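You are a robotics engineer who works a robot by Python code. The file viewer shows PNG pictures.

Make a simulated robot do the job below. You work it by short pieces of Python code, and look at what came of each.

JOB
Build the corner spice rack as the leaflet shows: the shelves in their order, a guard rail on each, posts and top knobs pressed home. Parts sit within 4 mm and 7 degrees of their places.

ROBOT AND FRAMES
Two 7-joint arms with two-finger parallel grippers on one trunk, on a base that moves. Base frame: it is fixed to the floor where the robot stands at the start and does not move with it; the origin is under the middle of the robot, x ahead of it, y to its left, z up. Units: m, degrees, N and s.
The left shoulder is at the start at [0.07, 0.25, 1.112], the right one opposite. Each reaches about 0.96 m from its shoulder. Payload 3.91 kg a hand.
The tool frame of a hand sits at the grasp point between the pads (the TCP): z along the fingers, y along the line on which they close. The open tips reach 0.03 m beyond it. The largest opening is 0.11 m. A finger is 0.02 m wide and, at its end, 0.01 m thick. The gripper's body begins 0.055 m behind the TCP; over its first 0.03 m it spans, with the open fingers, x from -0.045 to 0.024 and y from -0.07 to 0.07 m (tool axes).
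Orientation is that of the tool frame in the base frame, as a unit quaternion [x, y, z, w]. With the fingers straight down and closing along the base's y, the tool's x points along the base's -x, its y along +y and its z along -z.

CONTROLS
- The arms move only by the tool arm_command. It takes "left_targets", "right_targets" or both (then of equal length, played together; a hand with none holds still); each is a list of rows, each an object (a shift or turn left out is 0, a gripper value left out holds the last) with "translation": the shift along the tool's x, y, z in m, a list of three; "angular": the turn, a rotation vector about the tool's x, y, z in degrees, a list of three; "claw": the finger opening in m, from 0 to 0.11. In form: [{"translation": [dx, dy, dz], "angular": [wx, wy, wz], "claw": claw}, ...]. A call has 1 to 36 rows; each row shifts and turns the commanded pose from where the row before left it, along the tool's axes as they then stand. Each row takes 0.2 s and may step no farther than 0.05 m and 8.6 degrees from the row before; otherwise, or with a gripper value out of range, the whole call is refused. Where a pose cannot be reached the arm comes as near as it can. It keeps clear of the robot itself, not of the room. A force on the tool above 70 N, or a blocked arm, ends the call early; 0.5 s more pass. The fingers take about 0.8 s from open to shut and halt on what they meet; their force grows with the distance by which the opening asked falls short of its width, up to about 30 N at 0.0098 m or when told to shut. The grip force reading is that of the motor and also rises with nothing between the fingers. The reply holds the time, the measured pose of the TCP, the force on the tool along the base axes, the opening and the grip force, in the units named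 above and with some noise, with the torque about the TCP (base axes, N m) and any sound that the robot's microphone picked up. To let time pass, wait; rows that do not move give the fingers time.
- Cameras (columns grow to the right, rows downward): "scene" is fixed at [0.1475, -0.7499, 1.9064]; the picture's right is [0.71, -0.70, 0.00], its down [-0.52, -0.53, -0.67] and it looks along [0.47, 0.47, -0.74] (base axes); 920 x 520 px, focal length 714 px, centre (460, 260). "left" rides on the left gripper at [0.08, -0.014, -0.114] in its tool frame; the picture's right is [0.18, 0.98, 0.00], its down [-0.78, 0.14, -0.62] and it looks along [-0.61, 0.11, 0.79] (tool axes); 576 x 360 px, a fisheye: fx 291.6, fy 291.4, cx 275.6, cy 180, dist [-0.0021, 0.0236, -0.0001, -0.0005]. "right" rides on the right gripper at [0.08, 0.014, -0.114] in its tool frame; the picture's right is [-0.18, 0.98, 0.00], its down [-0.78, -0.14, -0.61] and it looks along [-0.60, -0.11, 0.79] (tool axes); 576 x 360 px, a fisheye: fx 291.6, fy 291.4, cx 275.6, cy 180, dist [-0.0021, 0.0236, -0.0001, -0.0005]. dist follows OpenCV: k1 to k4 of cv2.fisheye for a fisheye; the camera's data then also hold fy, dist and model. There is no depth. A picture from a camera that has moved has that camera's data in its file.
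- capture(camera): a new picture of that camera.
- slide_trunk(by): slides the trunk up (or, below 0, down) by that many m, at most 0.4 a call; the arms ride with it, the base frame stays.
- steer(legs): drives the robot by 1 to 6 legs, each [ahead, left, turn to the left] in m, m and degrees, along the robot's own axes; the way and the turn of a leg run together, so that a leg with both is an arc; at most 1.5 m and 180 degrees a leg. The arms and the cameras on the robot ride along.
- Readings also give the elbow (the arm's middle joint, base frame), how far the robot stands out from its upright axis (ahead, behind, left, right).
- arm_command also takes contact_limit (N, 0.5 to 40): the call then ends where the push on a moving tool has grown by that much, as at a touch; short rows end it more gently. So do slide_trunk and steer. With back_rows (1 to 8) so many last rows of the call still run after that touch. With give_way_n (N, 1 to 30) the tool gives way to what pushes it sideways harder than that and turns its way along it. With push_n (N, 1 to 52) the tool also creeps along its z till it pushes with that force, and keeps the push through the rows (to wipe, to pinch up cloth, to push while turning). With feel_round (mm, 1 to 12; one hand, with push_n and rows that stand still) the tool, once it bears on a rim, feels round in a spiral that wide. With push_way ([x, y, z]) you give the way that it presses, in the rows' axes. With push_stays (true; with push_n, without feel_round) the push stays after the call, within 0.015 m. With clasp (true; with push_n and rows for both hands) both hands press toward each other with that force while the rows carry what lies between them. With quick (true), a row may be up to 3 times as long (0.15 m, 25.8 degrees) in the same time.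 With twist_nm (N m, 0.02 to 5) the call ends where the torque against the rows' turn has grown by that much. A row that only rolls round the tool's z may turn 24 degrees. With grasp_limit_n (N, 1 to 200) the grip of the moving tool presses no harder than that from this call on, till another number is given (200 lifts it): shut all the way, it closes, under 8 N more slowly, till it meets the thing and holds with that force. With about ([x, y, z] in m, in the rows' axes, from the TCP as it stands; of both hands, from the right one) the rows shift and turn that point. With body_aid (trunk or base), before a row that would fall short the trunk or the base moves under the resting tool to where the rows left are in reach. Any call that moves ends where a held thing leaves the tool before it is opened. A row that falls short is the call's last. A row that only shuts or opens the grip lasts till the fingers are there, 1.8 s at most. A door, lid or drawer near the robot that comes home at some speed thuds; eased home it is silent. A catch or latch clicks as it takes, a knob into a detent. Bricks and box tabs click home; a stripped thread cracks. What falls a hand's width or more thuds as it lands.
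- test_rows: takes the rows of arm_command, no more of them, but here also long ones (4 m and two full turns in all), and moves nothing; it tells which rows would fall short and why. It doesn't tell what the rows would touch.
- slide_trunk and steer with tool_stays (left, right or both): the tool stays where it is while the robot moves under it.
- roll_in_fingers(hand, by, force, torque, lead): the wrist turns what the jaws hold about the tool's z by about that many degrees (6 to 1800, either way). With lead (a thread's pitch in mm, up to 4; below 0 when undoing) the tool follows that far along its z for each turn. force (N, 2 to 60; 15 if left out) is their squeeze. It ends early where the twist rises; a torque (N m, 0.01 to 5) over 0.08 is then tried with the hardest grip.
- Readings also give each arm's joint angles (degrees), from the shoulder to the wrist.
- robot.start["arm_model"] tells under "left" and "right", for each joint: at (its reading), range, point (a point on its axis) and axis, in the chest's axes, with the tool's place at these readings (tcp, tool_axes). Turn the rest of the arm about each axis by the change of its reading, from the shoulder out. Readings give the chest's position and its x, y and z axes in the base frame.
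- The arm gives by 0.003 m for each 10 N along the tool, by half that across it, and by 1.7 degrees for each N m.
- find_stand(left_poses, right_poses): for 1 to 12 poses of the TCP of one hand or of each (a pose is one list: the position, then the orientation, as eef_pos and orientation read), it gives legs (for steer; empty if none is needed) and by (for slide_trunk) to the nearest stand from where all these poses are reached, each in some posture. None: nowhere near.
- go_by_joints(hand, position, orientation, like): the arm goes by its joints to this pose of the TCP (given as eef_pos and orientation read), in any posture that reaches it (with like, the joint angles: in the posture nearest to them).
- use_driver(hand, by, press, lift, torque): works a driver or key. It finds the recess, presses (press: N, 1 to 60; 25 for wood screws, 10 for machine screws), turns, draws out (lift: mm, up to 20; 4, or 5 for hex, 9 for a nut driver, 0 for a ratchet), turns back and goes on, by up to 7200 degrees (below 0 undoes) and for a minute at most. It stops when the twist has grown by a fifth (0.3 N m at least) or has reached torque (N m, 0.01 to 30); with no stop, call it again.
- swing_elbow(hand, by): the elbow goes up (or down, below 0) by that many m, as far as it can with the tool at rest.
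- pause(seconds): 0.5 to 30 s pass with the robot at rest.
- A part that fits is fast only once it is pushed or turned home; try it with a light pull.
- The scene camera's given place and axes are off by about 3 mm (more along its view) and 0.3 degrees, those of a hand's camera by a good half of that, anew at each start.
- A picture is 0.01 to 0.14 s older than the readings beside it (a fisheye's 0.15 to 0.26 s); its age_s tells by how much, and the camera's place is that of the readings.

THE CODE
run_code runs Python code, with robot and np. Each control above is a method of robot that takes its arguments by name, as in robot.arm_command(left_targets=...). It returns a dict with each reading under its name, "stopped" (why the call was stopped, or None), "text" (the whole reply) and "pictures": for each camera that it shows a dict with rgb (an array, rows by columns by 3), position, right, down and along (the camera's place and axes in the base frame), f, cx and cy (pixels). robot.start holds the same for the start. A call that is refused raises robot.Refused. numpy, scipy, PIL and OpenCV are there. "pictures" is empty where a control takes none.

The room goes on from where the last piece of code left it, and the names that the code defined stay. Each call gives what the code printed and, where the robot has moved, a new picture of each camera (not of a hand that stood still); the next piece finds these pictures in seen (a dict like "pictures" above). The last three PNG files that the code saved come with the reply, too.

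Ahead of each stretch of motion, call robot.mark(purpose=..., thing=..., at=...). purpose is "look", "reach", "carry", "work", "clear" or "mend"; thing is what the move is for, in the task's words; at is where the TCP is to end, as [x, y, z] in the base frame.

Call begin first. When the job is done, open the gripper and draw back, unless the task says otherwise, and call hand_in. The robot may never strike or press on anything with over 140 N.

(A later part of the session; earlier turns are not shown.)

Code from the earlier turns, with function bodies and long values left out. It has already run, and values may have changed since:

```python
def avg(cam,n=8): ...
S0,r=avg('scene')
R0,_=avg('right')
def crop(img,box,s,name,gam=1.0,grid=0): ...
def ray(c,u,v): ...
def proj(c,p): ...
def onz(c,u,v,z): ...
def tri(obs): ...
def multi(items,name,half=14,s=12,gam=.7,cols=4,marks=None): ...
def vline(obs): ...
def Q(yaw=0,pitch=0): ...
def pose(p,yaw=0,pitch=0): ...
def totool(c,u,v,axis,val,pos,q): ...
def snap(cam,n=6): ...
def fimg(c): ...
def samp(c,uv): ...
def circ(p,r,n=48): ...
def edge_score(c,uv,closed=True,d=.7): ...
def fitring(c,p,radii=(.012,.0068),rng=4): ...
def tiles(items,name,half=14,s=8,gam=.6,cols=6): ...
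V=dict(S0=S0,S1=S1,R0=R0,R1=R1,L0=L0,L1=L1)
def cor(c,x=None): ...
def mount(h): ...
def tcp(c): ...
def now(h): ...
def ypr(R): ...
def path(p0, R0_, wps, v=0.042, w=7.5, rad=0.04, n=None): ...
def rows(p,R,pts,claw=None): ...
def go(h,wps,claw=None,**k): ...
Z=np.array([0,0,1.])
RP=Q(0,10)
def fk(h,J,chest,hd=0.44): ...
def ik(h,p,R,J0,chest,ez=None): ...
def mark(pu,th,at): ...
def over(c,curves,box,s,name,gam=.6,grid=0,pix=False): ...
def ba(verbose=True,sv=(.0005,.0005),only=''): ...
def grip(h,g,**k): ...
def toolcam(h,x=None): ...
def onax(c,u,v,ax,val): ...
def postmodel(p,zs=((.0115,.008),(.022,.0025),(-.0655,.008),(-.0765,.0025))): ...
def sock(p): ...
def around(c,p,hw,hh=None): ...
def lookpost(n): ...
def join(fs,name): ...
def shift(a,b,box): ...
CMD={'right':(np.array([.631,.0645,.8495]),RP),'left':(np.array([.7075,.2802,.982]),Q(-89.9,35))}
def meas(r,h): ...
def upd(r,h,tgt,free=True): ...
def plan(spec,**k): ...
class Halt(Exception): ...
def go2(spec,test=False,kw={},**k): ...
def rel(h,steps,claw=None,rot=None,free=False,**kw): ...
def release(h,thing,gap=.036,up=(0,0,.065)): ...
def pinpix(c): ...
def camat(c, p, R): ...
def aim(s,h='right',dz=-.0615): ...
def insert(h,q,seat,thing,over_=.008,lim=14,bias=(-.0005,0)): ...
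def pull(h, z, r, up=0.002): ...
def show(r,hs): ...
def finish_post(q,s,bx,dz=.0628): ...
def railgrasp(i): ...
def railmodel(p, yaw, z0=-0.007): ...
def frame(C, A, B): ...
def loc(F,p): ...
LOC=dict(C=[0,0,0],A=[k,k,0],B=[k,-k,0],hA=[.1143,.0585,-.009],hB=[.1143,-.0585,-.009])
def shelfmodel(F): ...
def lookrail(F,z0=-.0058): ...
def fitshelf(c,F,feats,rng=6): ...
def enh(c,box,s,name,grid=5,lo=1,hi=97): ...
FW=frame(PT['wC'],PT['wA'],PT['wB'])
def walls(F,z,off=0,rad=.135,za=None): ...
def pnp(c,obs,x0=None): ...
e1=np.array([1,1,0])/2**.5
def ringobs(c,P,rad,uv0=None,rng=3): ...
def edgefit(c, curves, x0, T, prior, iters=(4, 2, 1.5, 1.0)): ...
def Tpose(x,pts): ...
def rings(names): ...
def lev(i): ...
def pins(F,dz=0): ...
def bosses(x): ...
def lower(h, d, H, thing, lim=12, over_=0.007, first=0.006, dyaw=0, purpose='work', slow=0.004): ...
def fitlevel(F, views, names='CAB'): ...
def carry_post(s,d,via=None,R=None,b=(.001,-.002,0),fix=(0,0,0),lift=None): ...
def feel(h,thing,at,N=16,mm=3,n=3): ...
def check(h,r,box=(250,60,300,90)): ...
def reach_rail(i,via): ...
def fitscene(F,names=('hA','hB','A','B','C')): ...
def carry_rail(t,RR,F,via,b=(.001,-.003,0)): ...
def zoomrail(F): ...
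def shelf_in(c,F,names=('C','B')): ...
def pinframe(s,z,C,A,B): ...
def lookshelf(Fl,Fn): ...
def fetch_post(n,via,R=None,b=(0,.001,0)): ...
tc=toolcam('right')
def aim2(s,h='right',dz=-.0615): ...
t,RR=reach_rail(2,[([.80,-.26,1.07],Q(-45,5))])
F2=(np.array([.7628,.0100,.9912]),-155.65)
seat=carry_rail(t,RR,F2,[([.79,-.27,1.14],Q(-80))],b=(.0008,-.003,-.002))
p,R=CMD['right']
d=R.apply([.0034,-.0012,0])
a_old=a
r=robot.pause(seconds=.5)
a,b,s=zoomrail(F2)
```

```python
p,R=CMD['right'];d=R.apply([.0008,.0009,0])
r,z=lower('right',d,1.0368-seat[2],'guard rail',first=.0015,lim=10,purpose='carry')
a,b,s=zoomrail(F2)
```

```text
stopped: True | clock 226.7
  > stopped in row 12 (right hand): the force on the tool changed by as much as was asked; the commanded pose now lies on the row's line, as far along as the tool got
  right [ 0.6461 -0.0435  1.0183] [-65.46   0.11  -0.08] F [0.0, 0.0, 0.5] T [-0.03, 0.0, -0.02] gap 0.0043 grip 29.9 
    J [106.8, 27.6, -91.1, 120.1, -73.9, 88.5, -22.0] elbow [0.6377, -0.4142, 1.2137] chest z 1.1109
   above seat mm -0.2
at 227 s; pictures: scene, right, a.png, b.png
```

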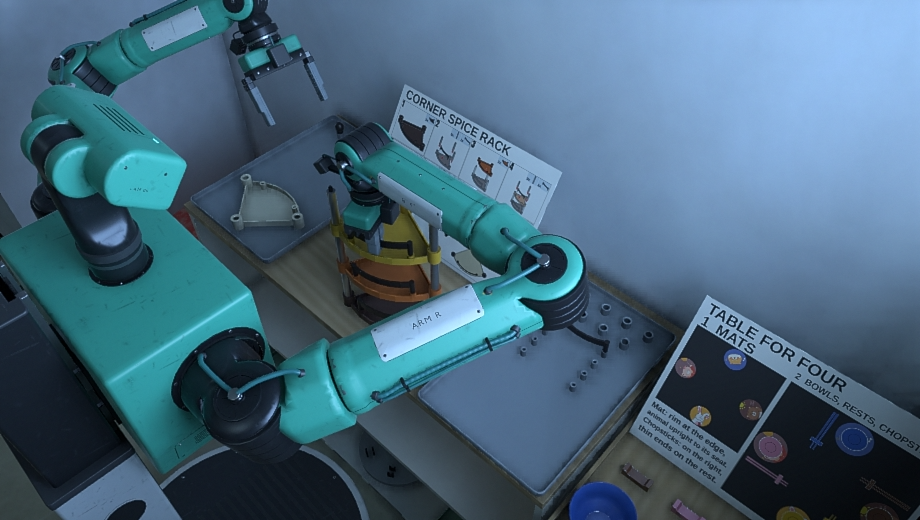

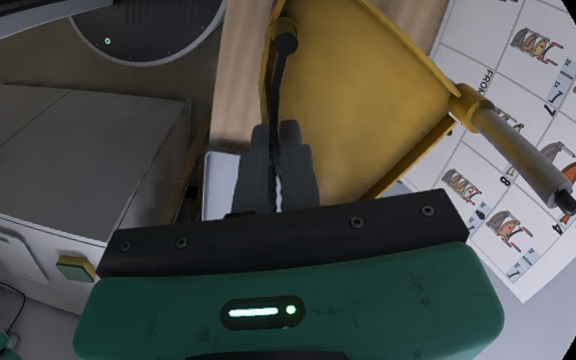

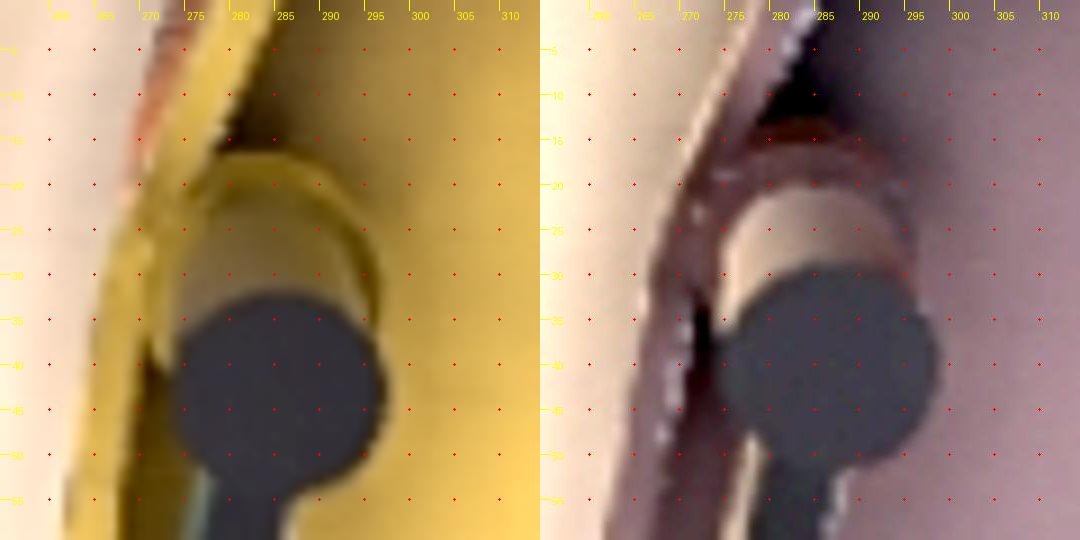

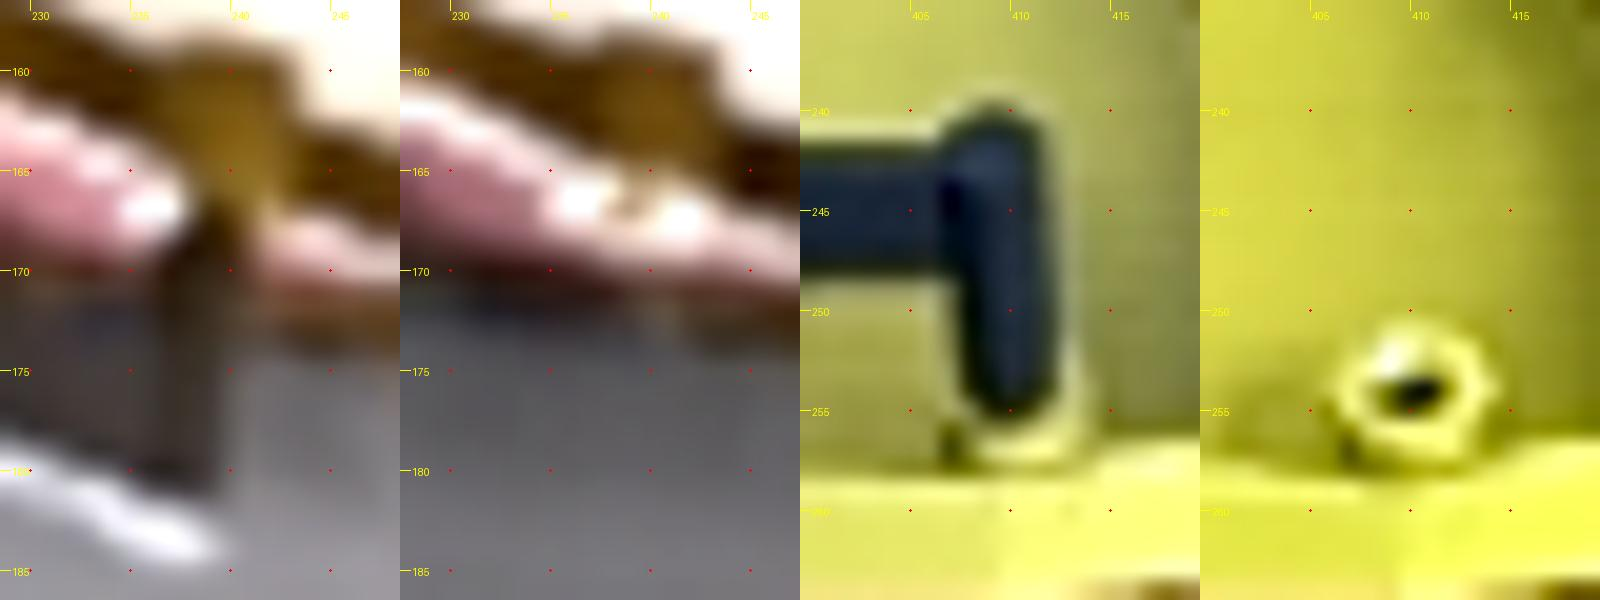

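```python
r=release('right','guard rail',gap=.024,up=(0,0,.105))
_plan=plan
def plan(spec,settle=False,**k):
    A=_plan(spec,**k)
    if settle:
        for v in A.values(): v.append({'translation':[0,0,0]})
    return A
CMD['left']=meas(r,'left')
g=loc(FW,.058*e1+.011*Z);RS=Q(FW[1]+45);print(g,ypr(RS))
gr,RR=railgrasp(3)
mark('reach','white shelf',g)
spec={'left':([([.68,.38,1.0],Q(-25,15)),(g+.08*Z,Q(42,1)),(g+.022*Z,RS,.7)],.024),'right':([([.76,-.21,1.125],Q(-76)),(gr+[-.01,.005,.12],RR),(gr+[0,.003,.03],RR,.7)],.022)}
r=go2(spec,settle=True)
a=snap('left',4);p,R=CMD['left'];c=camat(a,p,R)
x=shelf_in(c,FW);print(x,FW,'C in tool',R.inv().apply(x[:3]-p))
over(a,[proj(c,Tpose(x,np.vstack(rings(['C','B','hB'])))),proj(c,Tpose(x,walls((0*Z,0),-.013)))],(0,0,576,260),2.5,'a.png',.8,20,pix=True)
s_pre=snap('scene',8);over(s_pre,[pins(F2),shelfmodel(F2)],(315,155,455,280),8,'b.png',.8,10)
```

```text
stopped: False | clock 228.5
  right [ 0.6446 -0.0428  1.122 ] [-65.51   0.12  -0.15] F [0.2, -0.1, -0.3] T [-0.03, -0.01, 0.01] gap 0.0237 grip 0.1 
    J [114.8, 27.2, -84.2, 113.8, -62.8, 96.3, -24.8] elbow [0.6223, -0.4088, 1.2666] chest z 1.1097
[0.6301 0.4437 0.7989] [47.72 -0.    0.  ]
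stopped: False | clock 233.9
  left [0.6309 0.445  0.8218] [47.64  0.08  0.3 ] F [0.1, -0.8, -0.1] T [-0.01, 0.03, -0.02] gap 0.0239 grip 0.1 
    J [65.9, 85.5, -81.2, 122.9, 79.9, -78.4, 85.5] elbow [0.3293, 0.6486, 1.091] chest z 1.1099
  right [ 0.885  -0.3287  0.8445] [-86.44  -0.09  -0.45] F [-0.5, -0.1, 0.8] T [-0.02, -0.03, -0.03] gap 0.0211 grip 0.1 
    J [88.8, 47.3, -99.1, 82.7, -89.3, 80.1, -57.6] elbow [0.5779, -0.5262, 1.1006] chest z 1.1099
    err mm [0.7 1.4 0.9]
    err mm [-0.1  1.6 -0.6]
fit (array([0.5924, 0.3986, 0.7879]), np.float64(2.5884861121100213)) res mm [ 1.  -0.9 -1.   0.9]
edge rms px 0.14
[ 0.5912  0.3986  0.7904  2.7643 -0.0615 -0.0251] (array([0.5911, 0.4008, 0.7879]), np.float64(2.724483353716353)) C in tool [ 0.0603 -0.0018  0.0309]
at 234 s; pictures: scene, right, left, a.png, b.png
```

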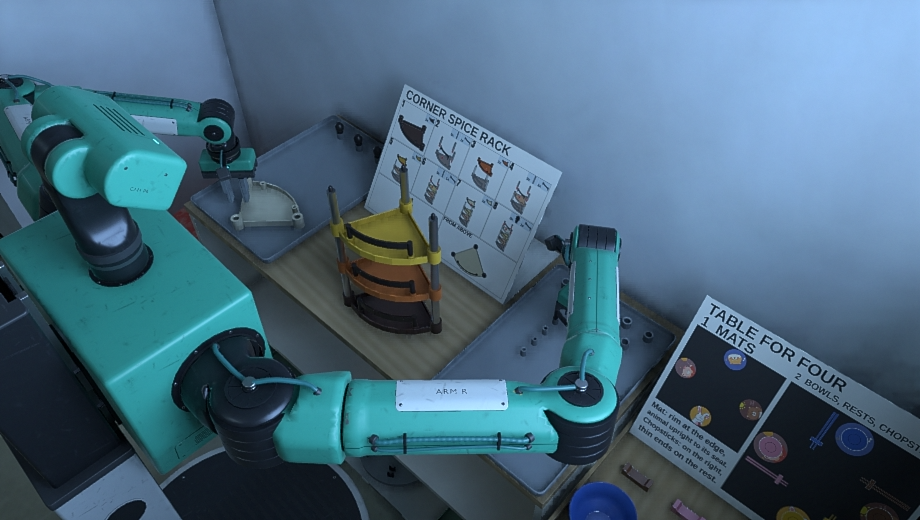

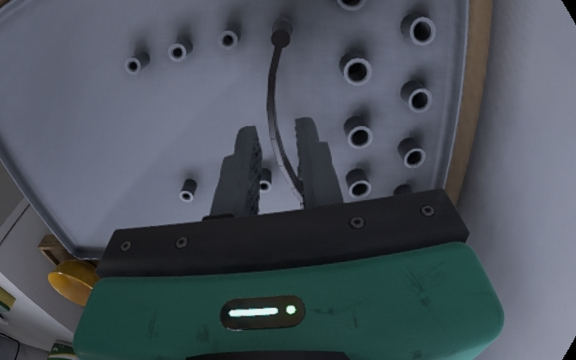

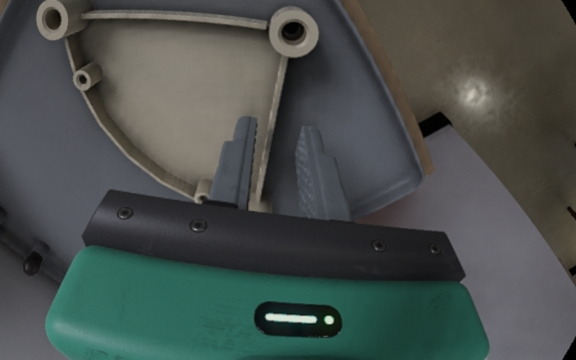

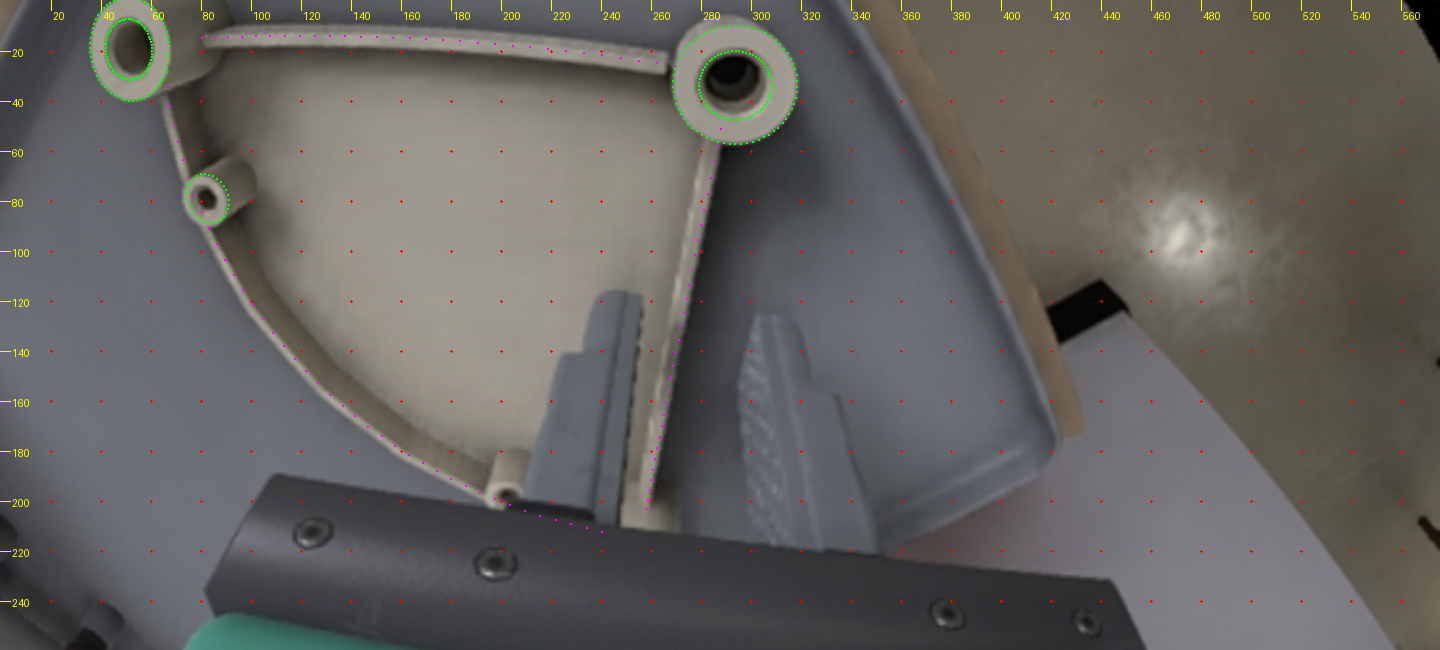

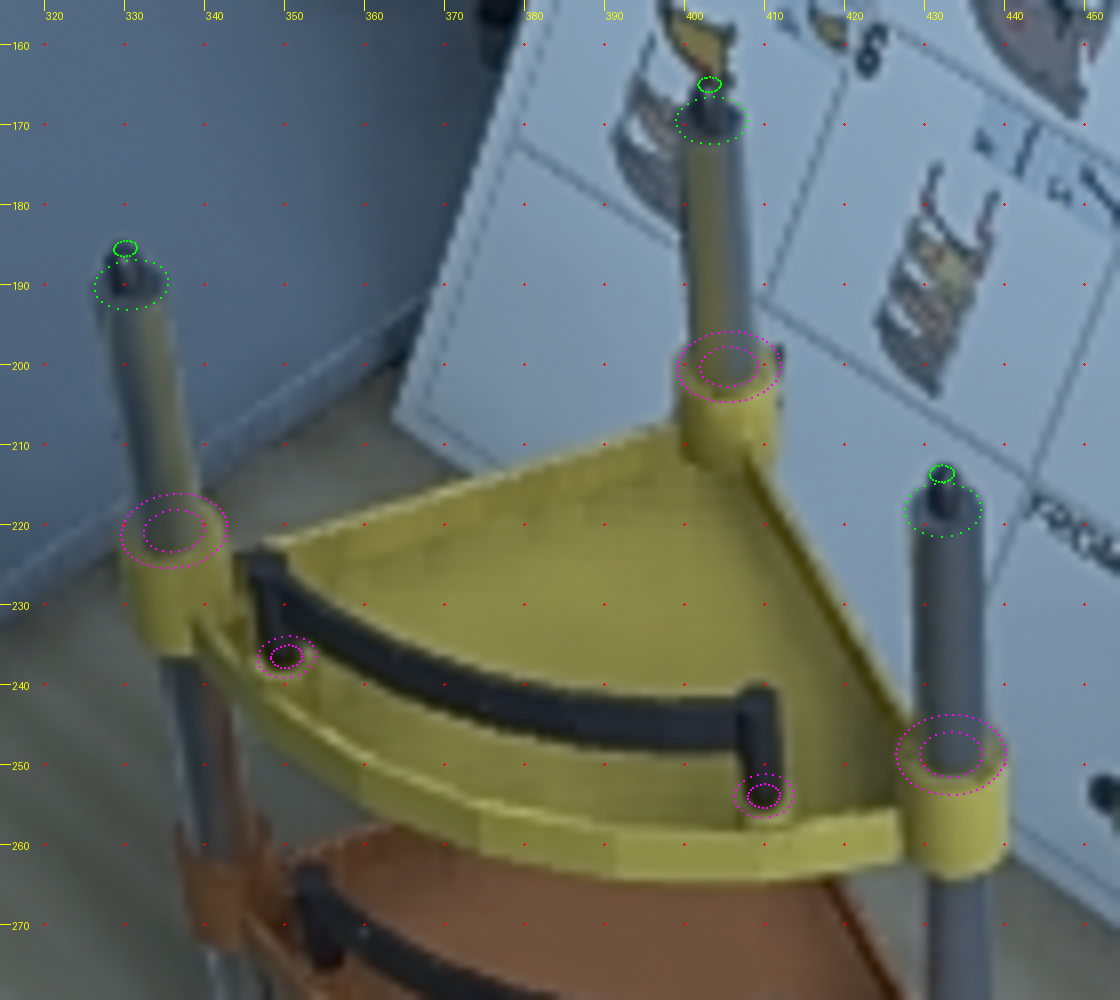

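```python
g=x[:3]-RS.apply([.058,.0005,.0086]);print(g)
r=go('left',[(g+.008*Z,RS,.4),(g,RS,.25)])
r=rel('left',[0*Z],0.0);assert .0018<r['left_finger_gap']<.0035
a=snap('left',4);p,R=meas(r,'left');c=camat(a,p,R)
x=shelf_in(c,(x[:3],x[3]));cin=R.inv().apply(x[:3]-p);print(x,'C in tool',cin);assert cin[2]<.0115
F3=(F2[0]+.1035*Z,F2[1]);RT=Q(F3[1]+45);seat=loc(F3,cin[0]*e1+(cin[2]+.001)*Z);tg=seat+.022*Z;print(seat)
mark('carry','white shelf',seat)
p,R=CMD['left']
r=go('left',[(p+.02*Z,R,.4),(p+[.003,0,.06],Q(44)),([.68,.40,1.0],Q(-10)),([.73,.27,1.15],Q(-85)),([.742,.1,1.16],RT),(tg+[0,.004,.025],RT,.8),(tg+[0,.001,0],RT,.4)],settle=True)
a,s,x=lookshelf(F2,F3)
```

```text
[0.6306 0.4412 0.799 ]
stopped: False | clock 235.1
  left [0.6303 0.4416 0.7981] [47.62  0.02  0.33] F [-0.2, -0.2, 0.6] T [-0.01, 0.02, -0.02] gap 0.0239 grip 0.0 
    J [63.6, 84.3, -82.5, 122.0, 77.4, -75.7, 86.4] elbow [0.3364, 0.6485, 1.0862] chest z 1.1099
    err mm [-0.3  0.4 -0.9]
stopped: False | clock 235.7
  left [0.6305 0.4421 0.7982] [47.64  0.03 -0.18] F [0.1, -0.1, 0.5] T [-0.07, 0.04, 0.04] gap 0.0023 grip 30.3 
    J [63.5, 84.5, -82.5, 122.0, 77.6, -75.2, 86.2] elbow [0.3373, 0.6485, 1.0841] chest z 1.1099
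fit (array([0.5907, 0.3999, 0.7904]), np.float64(2.526872311913228)) res mm [ 0. -0. -0.  0.]
edge rms px 0.15
[ 0.5905  0.3997  0.7905  2.7001 -0.0355  0.0195] C in tool [0.0584 0.001  0.0077]
[ 0.7422 -0.0446  1.1034]
stopped: False | clock 243.1
  left [ 0.7445 -0.043   1.1265] [-110.59   -0.      0.31] F [0.5, 0.3, -1.4] T [-0.02, -0.03, 0.03] gap 0.0023 grip 29.8 
    J [113.1, 11.5, -87.8, 89.1, 112.2, -96.7, -31.7] elbow [0.6495, 0.3132, 1.2673] chest z 1.1093
    err mm [2.3 0.6 1.1]
edge rms px 0.27
[   0.765     0.0104    1.1175 -155.7513    0.0662    0.0459] C in tool [0.0579 0.0013 0.0085] target (array([0.7628, 0.01  , 1.0947]), -155.65)
at 243 s; pictures: scene, left, c.png, a.png
```

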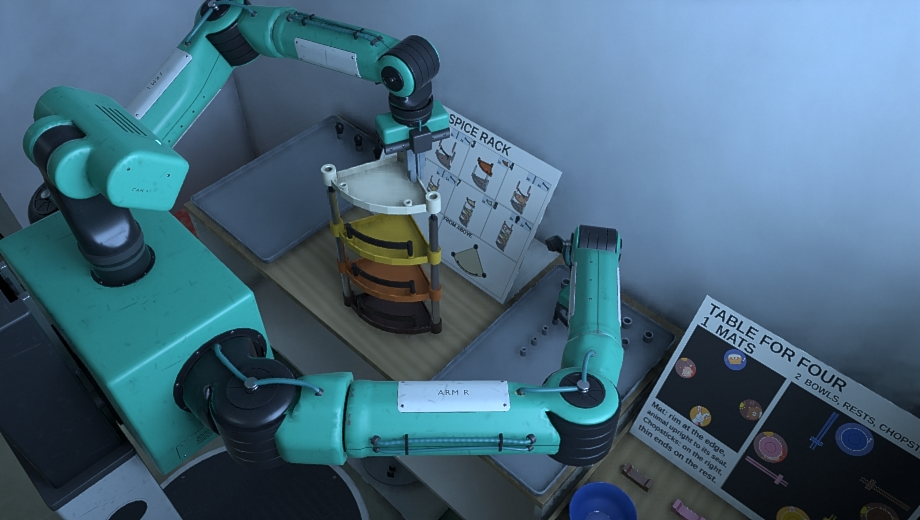

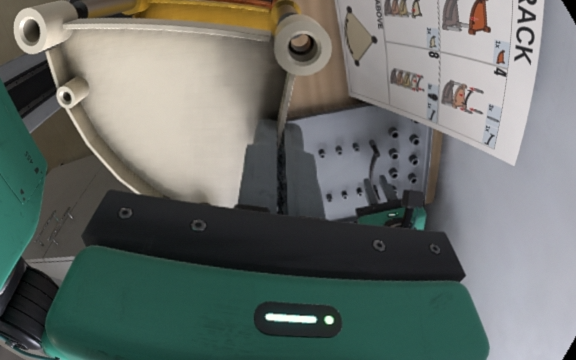

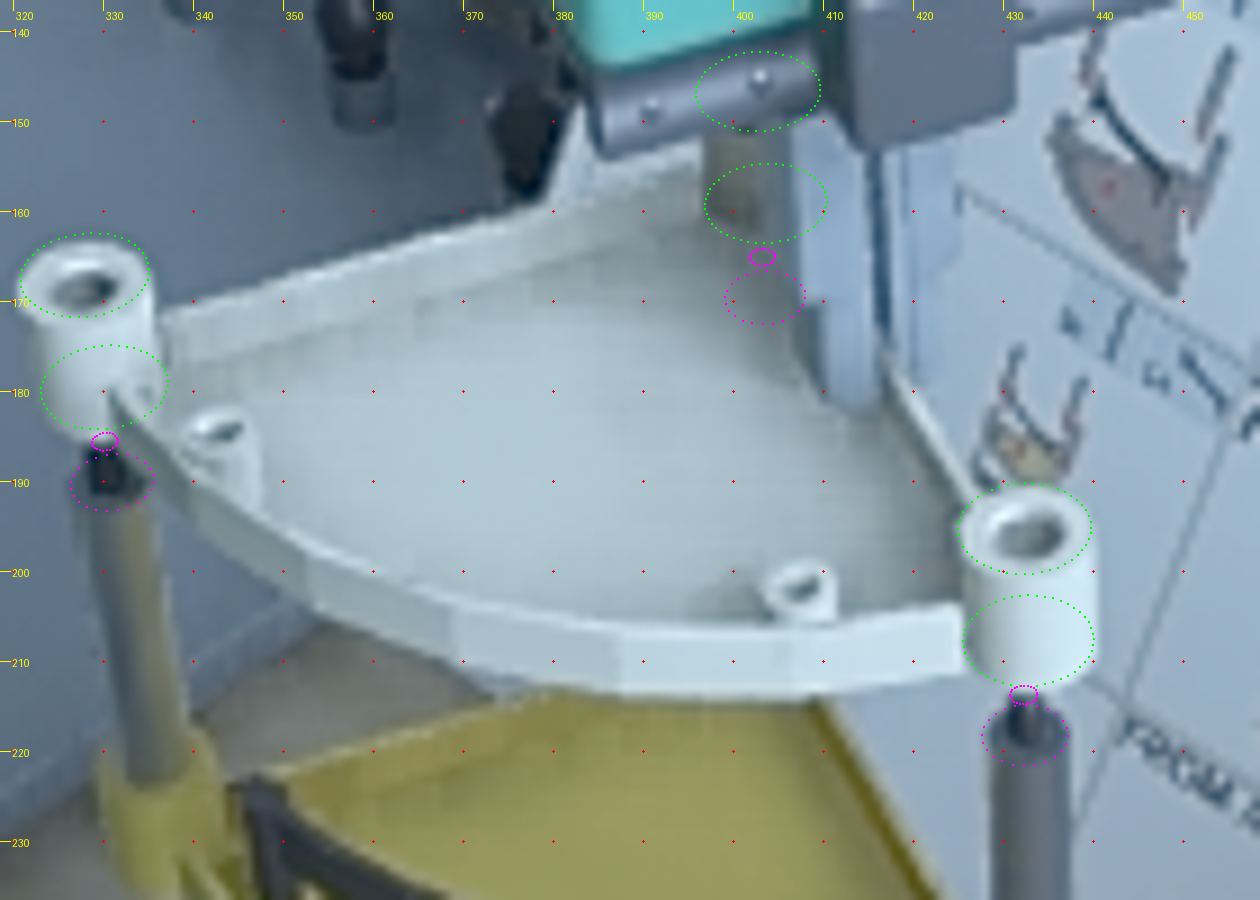

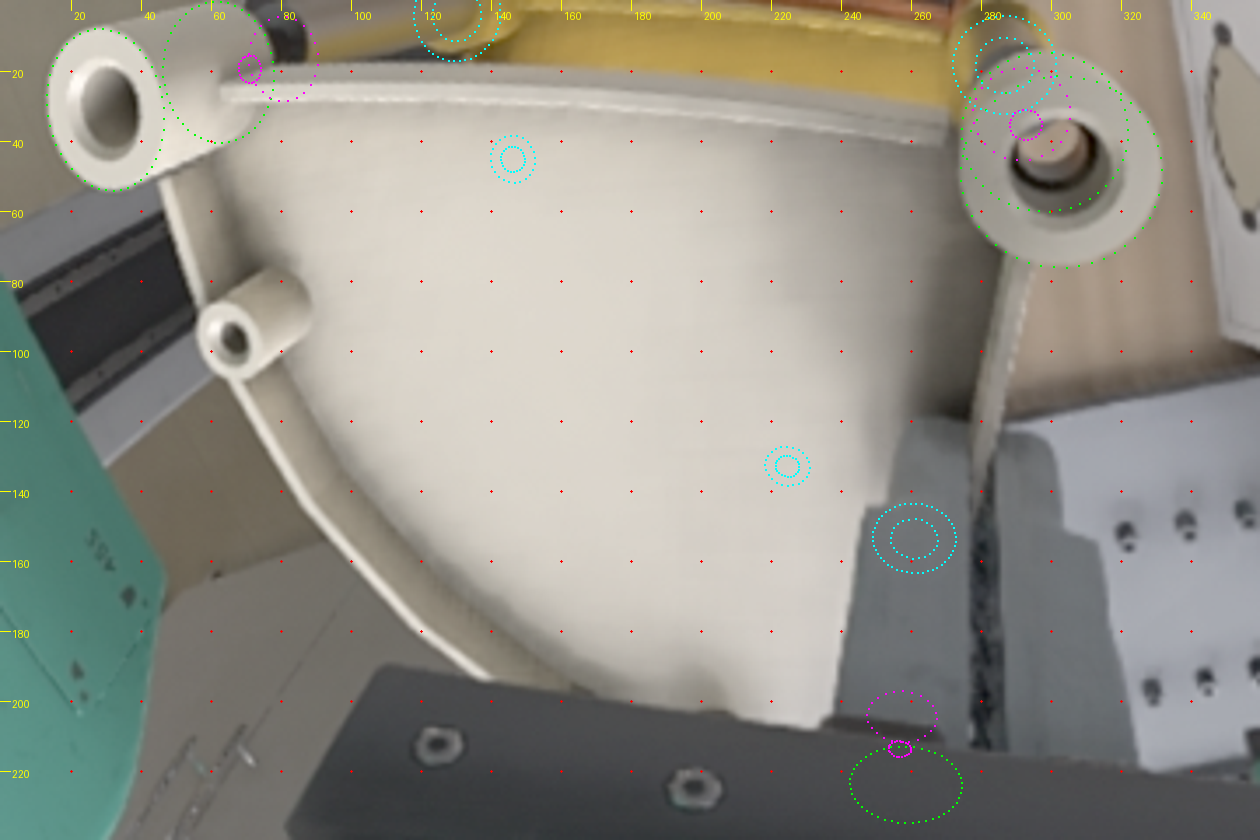

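```python
r,z=lower('left',(-.0025,0),.023,'white shelf',purpose='carry',lim=10)
s=snap('scene',6)
enh(s,around(s,loc(F3,[.06,0,-.02]),70,50),9,'c.png',10,hi=100)
# knobs
cS=cor(S0);cL=cor(V['L8']);cR=cor(R0)
print(tri([(cS,376.8,150.3),(cL,452.5,94.5),(cR,516.3,236.3)]),tri([(cS,357.5,138),(cR,535,231)]),tri([(cS,339,126),(cR,552,225.3)]))
print('top',tri([(cS,376.6,147),(cL,462,102.5)]))
enh(V['L8'],(400,45,490,125),10,'a.png',10)
enh(V['R2'],(490,135,535,180),16,'b.png',10)
```

```text
stopped: True | clock 246.1
  > stopped in row 12 (left hand): the force on the tool changed by as much as was asked; the commanded pose now lies on the row's line, as far along as the tool got
  left [ 0.7412 -0.0422  1.1038] [-110.62   -0.01    0.1 ] F [1.1, -0.4, 0.3] T [0.0, -0.03, 0.02] gap 0.0023 grip 29.8 
    J [111.2, 12.0, -88.4, 91.1, 110.6, -95.4, -30.5] elbow [0.6516, 0.317, 1.253] chest z 1.1092
   above seat mm 0.8
(array([0.9647, 0.3535, 0.7929]), [array([0.9, 0.3]), array([-2.4, -0.4]), array([0.6, 0.2])]) (array([0.9581, 0.4204, 0.7965]), [array([0.5, 0.2]), array([ 0.4, -0.1])]) (array([0.9549, 0.4905, 0.7969]), [array([0.3, 0.1]), array([ 0.3, -0.1])])
top (array([0.9642, 0.354 , 0.8051]), [array([ 0.4, -0.4]), array([-2.2,  0. ])])
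at 246 s; pictures: scene, left, c.png, a.png, b.png
```

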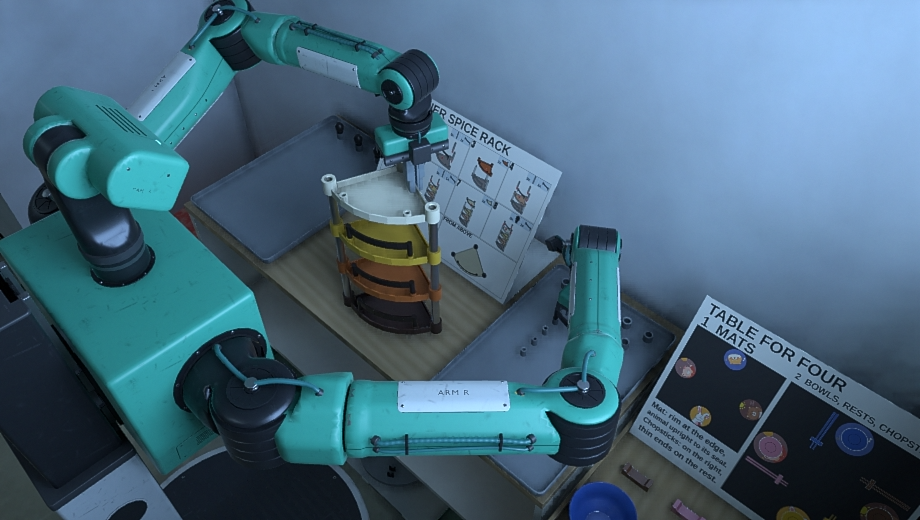

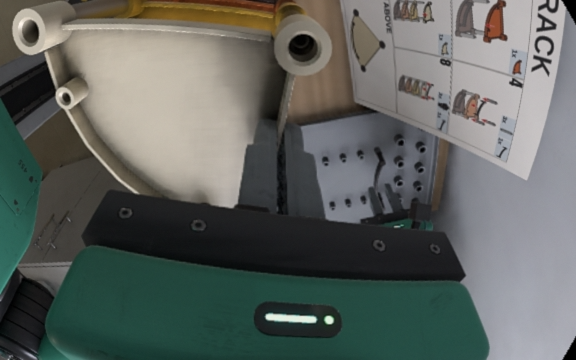

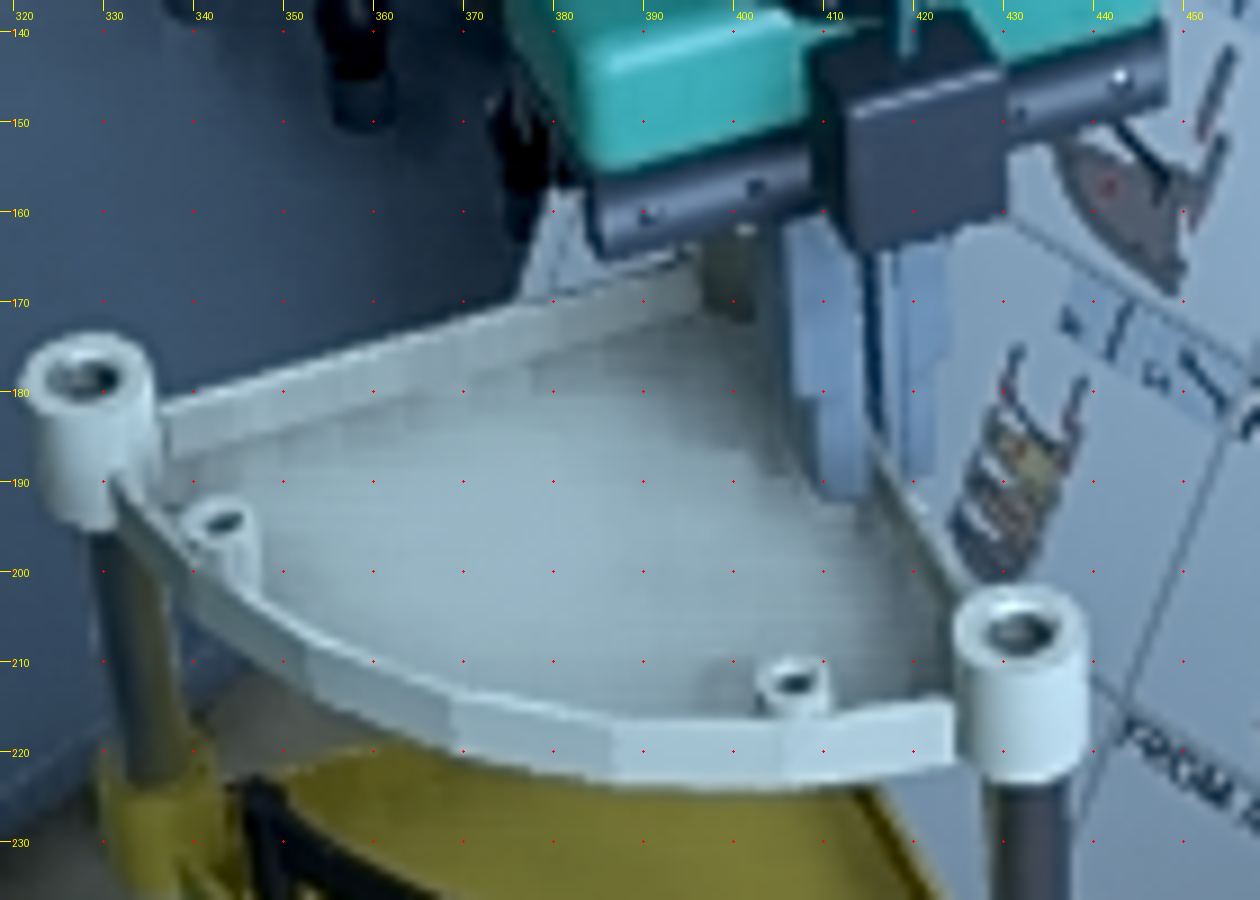

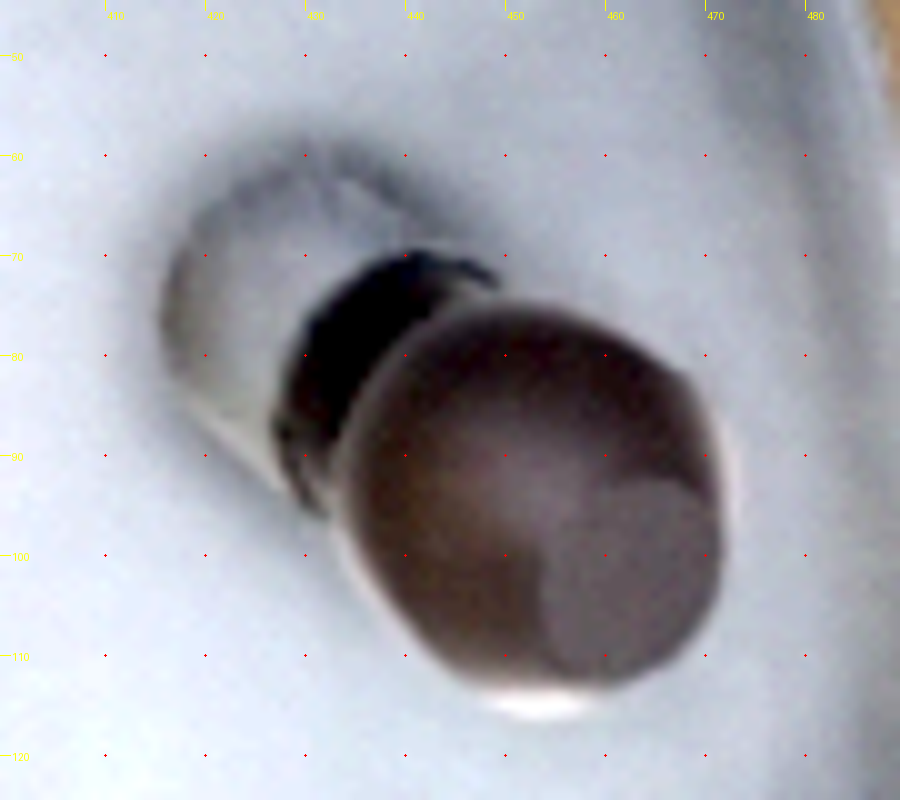

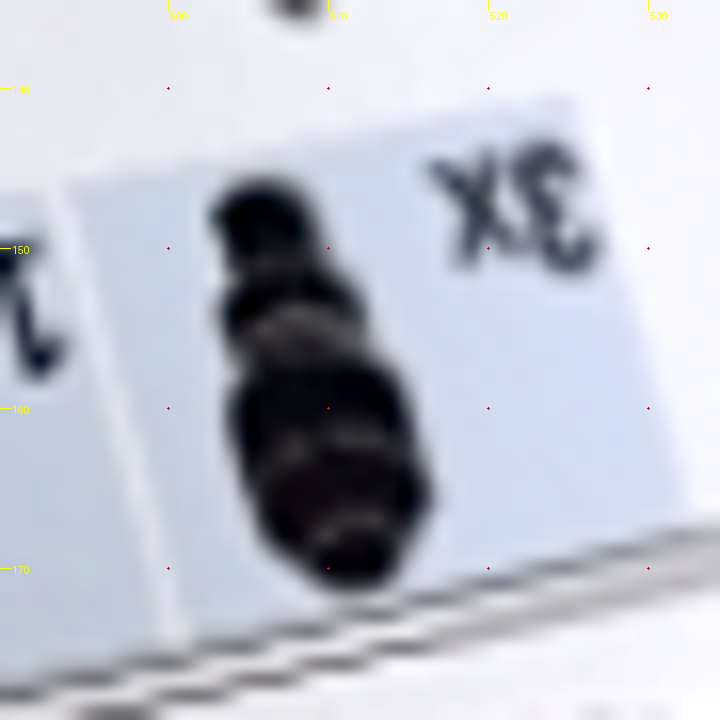

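```python
r=release('left','white shelf',gap=.024,up=(0,0,.05))
KN=[np.array([.9632,.3525,.806]),np.array([.9598,.4220,.806]),np.array([.9565,.4915,.806])]
def kgrasp(k): return np.array([k[0]-.003,k[1],.8155])
g=kgrasp(KN[0]);mark('reach','top knob',g)
r=go('left',[([.79,.20,1.15],Q(-70,4)),([.90,.345,1.0],Q(-10,9)),(g+[-.005,0,.07],RP),(g+.03*Z,RP,.7)],.042,settle=True)
def knobmodel(k): return np.vstack([circ(k+z*Z,rr,32) for z,rr in((0,.0057),(-.011,.011),(-.030,.008))])
a=snap('left',4);p,R=CMD['left'];c=camat(a,p,R);V['L9']=a
over(a,[proj(c,knobmodel(k)) for k in KN],(230,60,480,200),5.5,'a.png',.5,10,pix=True)
s_pre=snap('scene',6);G=fitscene(F3,('A','B','C'))[0]
```

```text
stopped: False | clock 247.8
  left [ 0.7399 -0.0421  1.1538] [-110.54   -0.05    0.03] F [-0.6, -0.2, 0.2] T [-0.02, 0.02, 0.01] gap 0.0242 grip 0.0 
    J [114.2, 11.1, -85.3, 87.3, 113.3, -99.9, -31.7] elbow [0.6464, 0.3105, 1.2738] chest z 1.1093
stopped: False | clock 253.2
  left [0.9619 0.3526 0.845 ] [-0.07  9.88  0.04] F [-0.7, 0.4, 0.4] T [-0.01, 0.01, 0.05] gap 0.0425 grip 0.2 
    J [91.7, 41.4, -104.9, 70.6, 90.9, -68.5, 29.3] elbow [0.5962, 0.5046, 1.1147] chest z 1.1105
    err mm [ 1.7  0.1 -0.5]
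edge rms px 0.12
scene fit [   0.7618    0.0103    1.0947 -155.5066] was (array([0.7628, 0.01  , 1.0947]), -155.65)
at 253 s; pictures: scene, left, a.png, c.png
```

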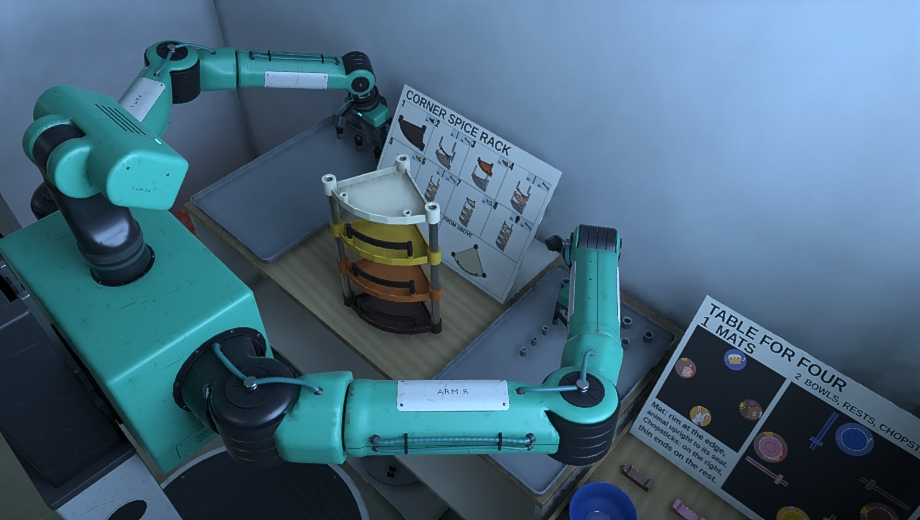

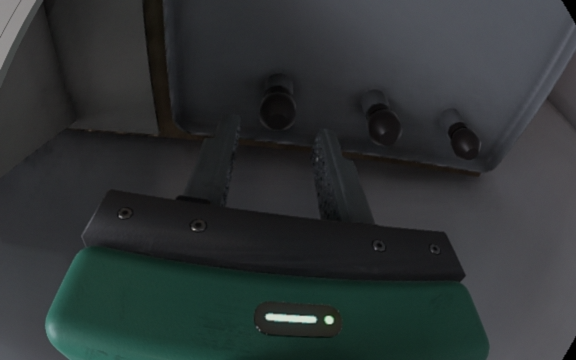

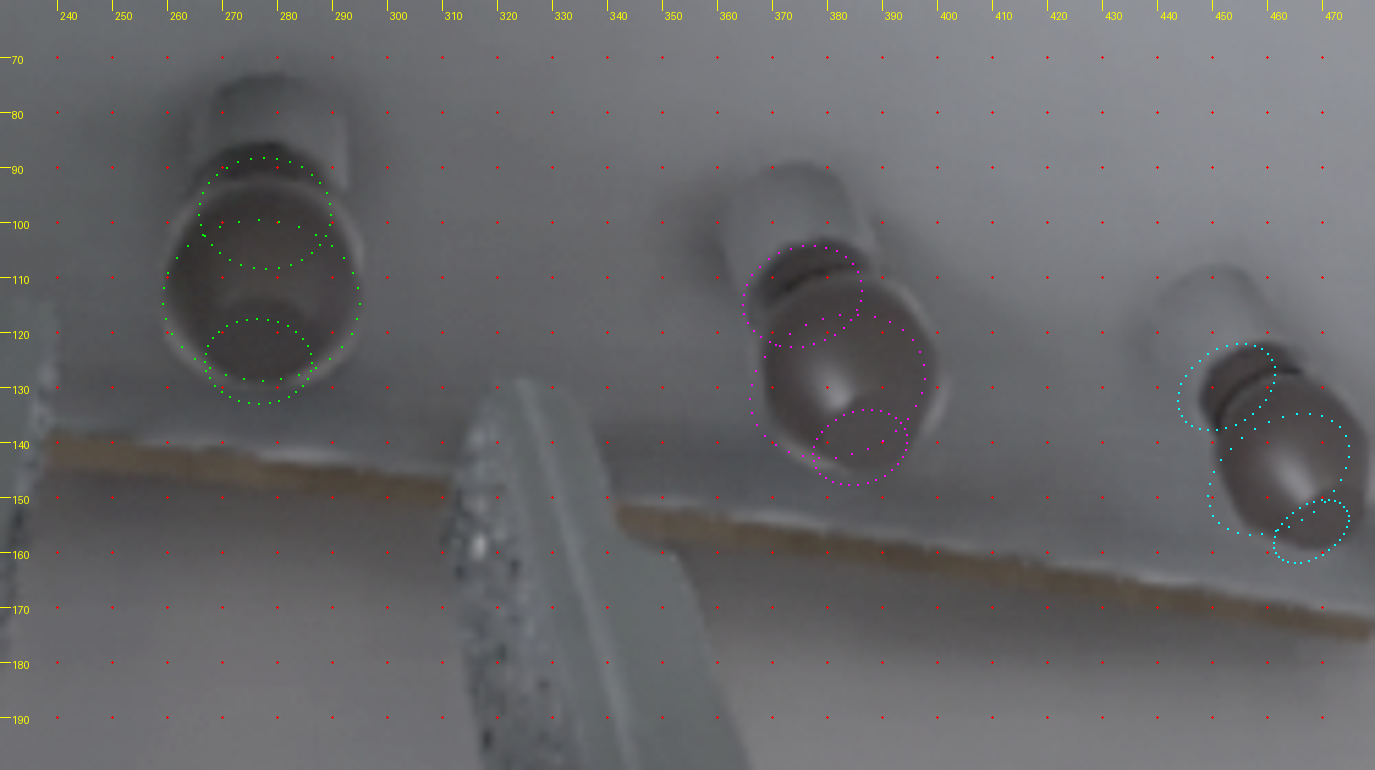

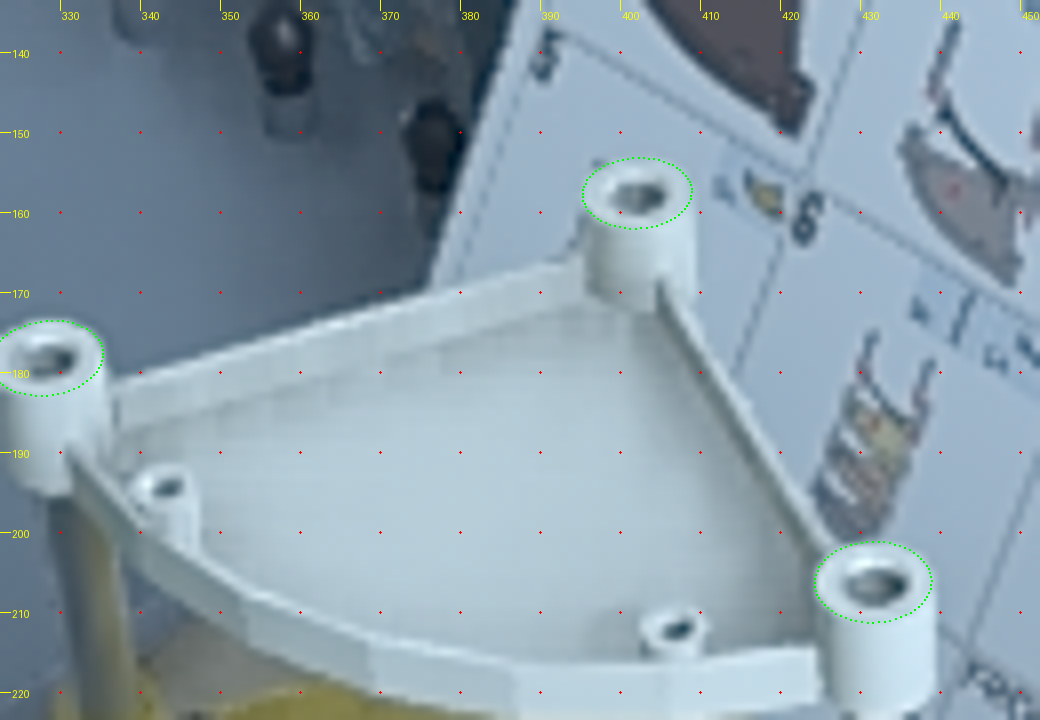

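```python
F3=(np.array([.7620,.0102,1.0945]),-155.55)
k1=tri([(c,277,121.5),(cL,462,102.5)]);print(k1)
KN=[onz(c,*uv,.8055) for uv in[(277,121.5),(388.5,138.5),(471,154)]];print(KN)
KN=[k-[0,.001,0] for k in KN]   # the left camera reads 1 mm to +y (seen on the pinched shelves)
g=kgrasp(KN[0])
r=go('left',[(g,RP,.4)])
r=rel('left',[0*Z],0.0)
a=snap('left',6);p,R=CMD['left'];c=camat(a,p,R);KA=a
over(a,[proj(c,knobmodel(KN[0]+[0,.001,0]))],(220,70,340,200),7,'a.png',.45,10,pix=True)
```

```text
(array([0.9651, 0.3524, 0.8022]), [array([-1.1,  2.5]), array([-2.9, -0.4])])
[array([0.9607, 0.3523, 0.8055]), array([0.9578, 0.4231, 0.8055]), array([0.9543, 0.4933, 0.8055])]
stopped: False | clock 254.4
  left [0.9584 0.351  0.8152] [-0.1   9.94  0.08] F [-0.3, 0.2, 0.5] T [-0.03, -0.04, 0.02] gap 0.0425 grip 0.0 
    J [89.0, 41.2, -105.0, 70.5, 89.4, -66.1, 30.0] elbow [0.5978, 0.5042, 1.1003] chest z 1.1105
    err mm [ 0.7 -0.4 -0.3]
stopped: False | clock 255.1
  left [0.9576 0.3507 0.8146] [-0.1   9.85  0.09] F [0.4, -0.5, -0.4] T [0.02, -0.03, -0.01] gap 0.0205 grip 30.0 
    J [89.0, 41.3, -105.0, 70.6, 89.4, -66.2, 30.1] elbow [0.5978, 0.5042, 1.1003] chest z 1.1105
at 255 s; pictures: scene, left, a.png
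```

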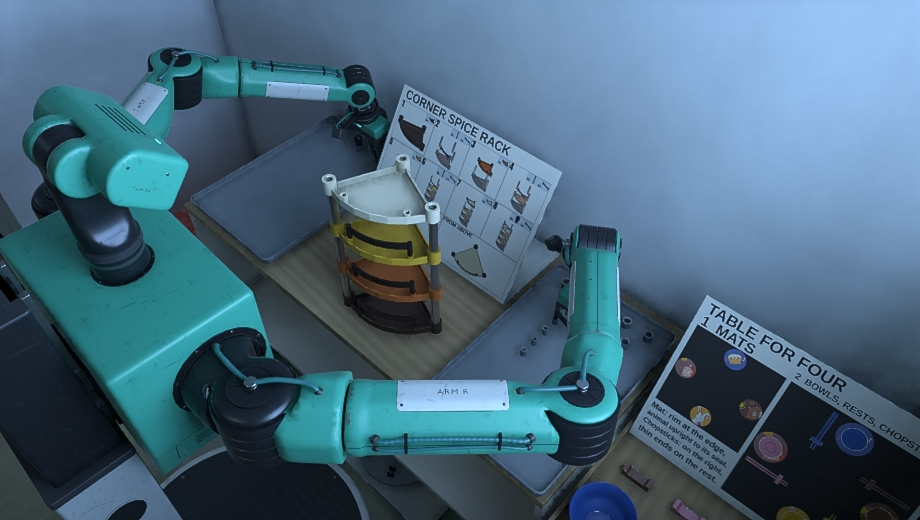

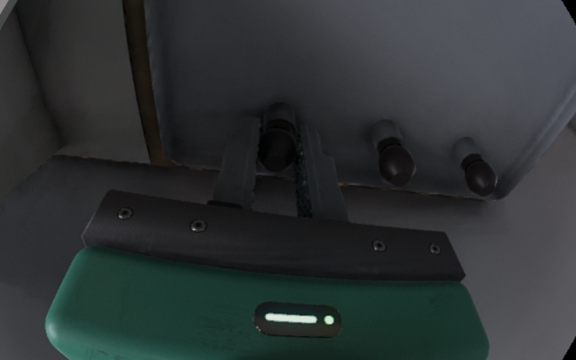

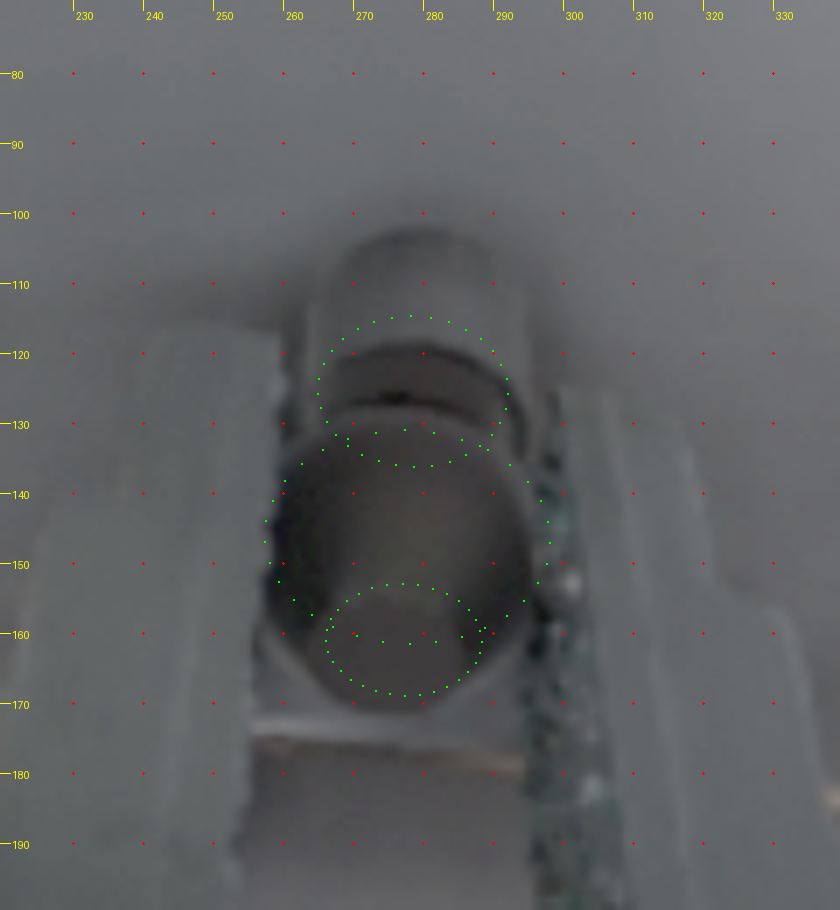

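```python
KO=np.array([-.0042,0,.0378])
def carry_knob(sk,b=(0,.001,0)):
    p,R=CMD['left'];seat=sk+KO;tg=seat+.024*Z+b;mark('carry','top knob',seat)
    go('left',[(p+.022*Z,R,.4),(p+[-.008,0,.08],R),([.89,max(.33,p[1]-.08),1.02],RP),([.79,.2,1.19],RP),(tg+[.002,.008,.033],RP),(tg,RP,.5)],settle=True)
    return lookknob(sk)
def lookknob(sk,fit=True):
    a=snap('left',5);s=snap('scene',6);p,R=CMD['left'];c=camat(a,p,R)
    uv,U=fitring(c,sk,rng=5,radii=(.012,));q=onz(c,*uv,sk[2]);k=p-KO+[0,.001,.0285]
    print('socket seen',q,'offset from knob mm',np.round((q-k)[:2]*1e3,1))
    over(a,[proj(c,knobmodel(k)),np.vstack(U)],(235,70,325,180),7,'/tmp/1.jpg',.6,10,pix=True)
    enh(s,around(s,sk+.015*Z,16,20),19,'/tmp/2.jpg',hi=100);join(['/tmp/1.jpg','/tmp/2.jpg'],'a.png');return q-k
sk=loc(F3,LOC['A']);d=carry_knob(sk)
```

```text
stopped: False | clock 260.8
  left [ 0.7086 -0.1176  1.1557] [-0.01 10.01  0.07] F [0.0, -1.0, 0.4] T [-0.01, 0.01, -0.04] gap 0.0205 grip 29.6 
    J [122.9, 2.4, -91.7, 88.1, 112.7, -90.0, 85.0] elbow [0.6258, 0.2499, 1.332] chest z 1.1106
    err mm [-1.8 -2.4 -0.6]
socket seen [ 0.7146 -0.1139  1.0945] offset from knob mm [0.9 1.5]
at 261 s; pictures: scene, left, a.png
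```

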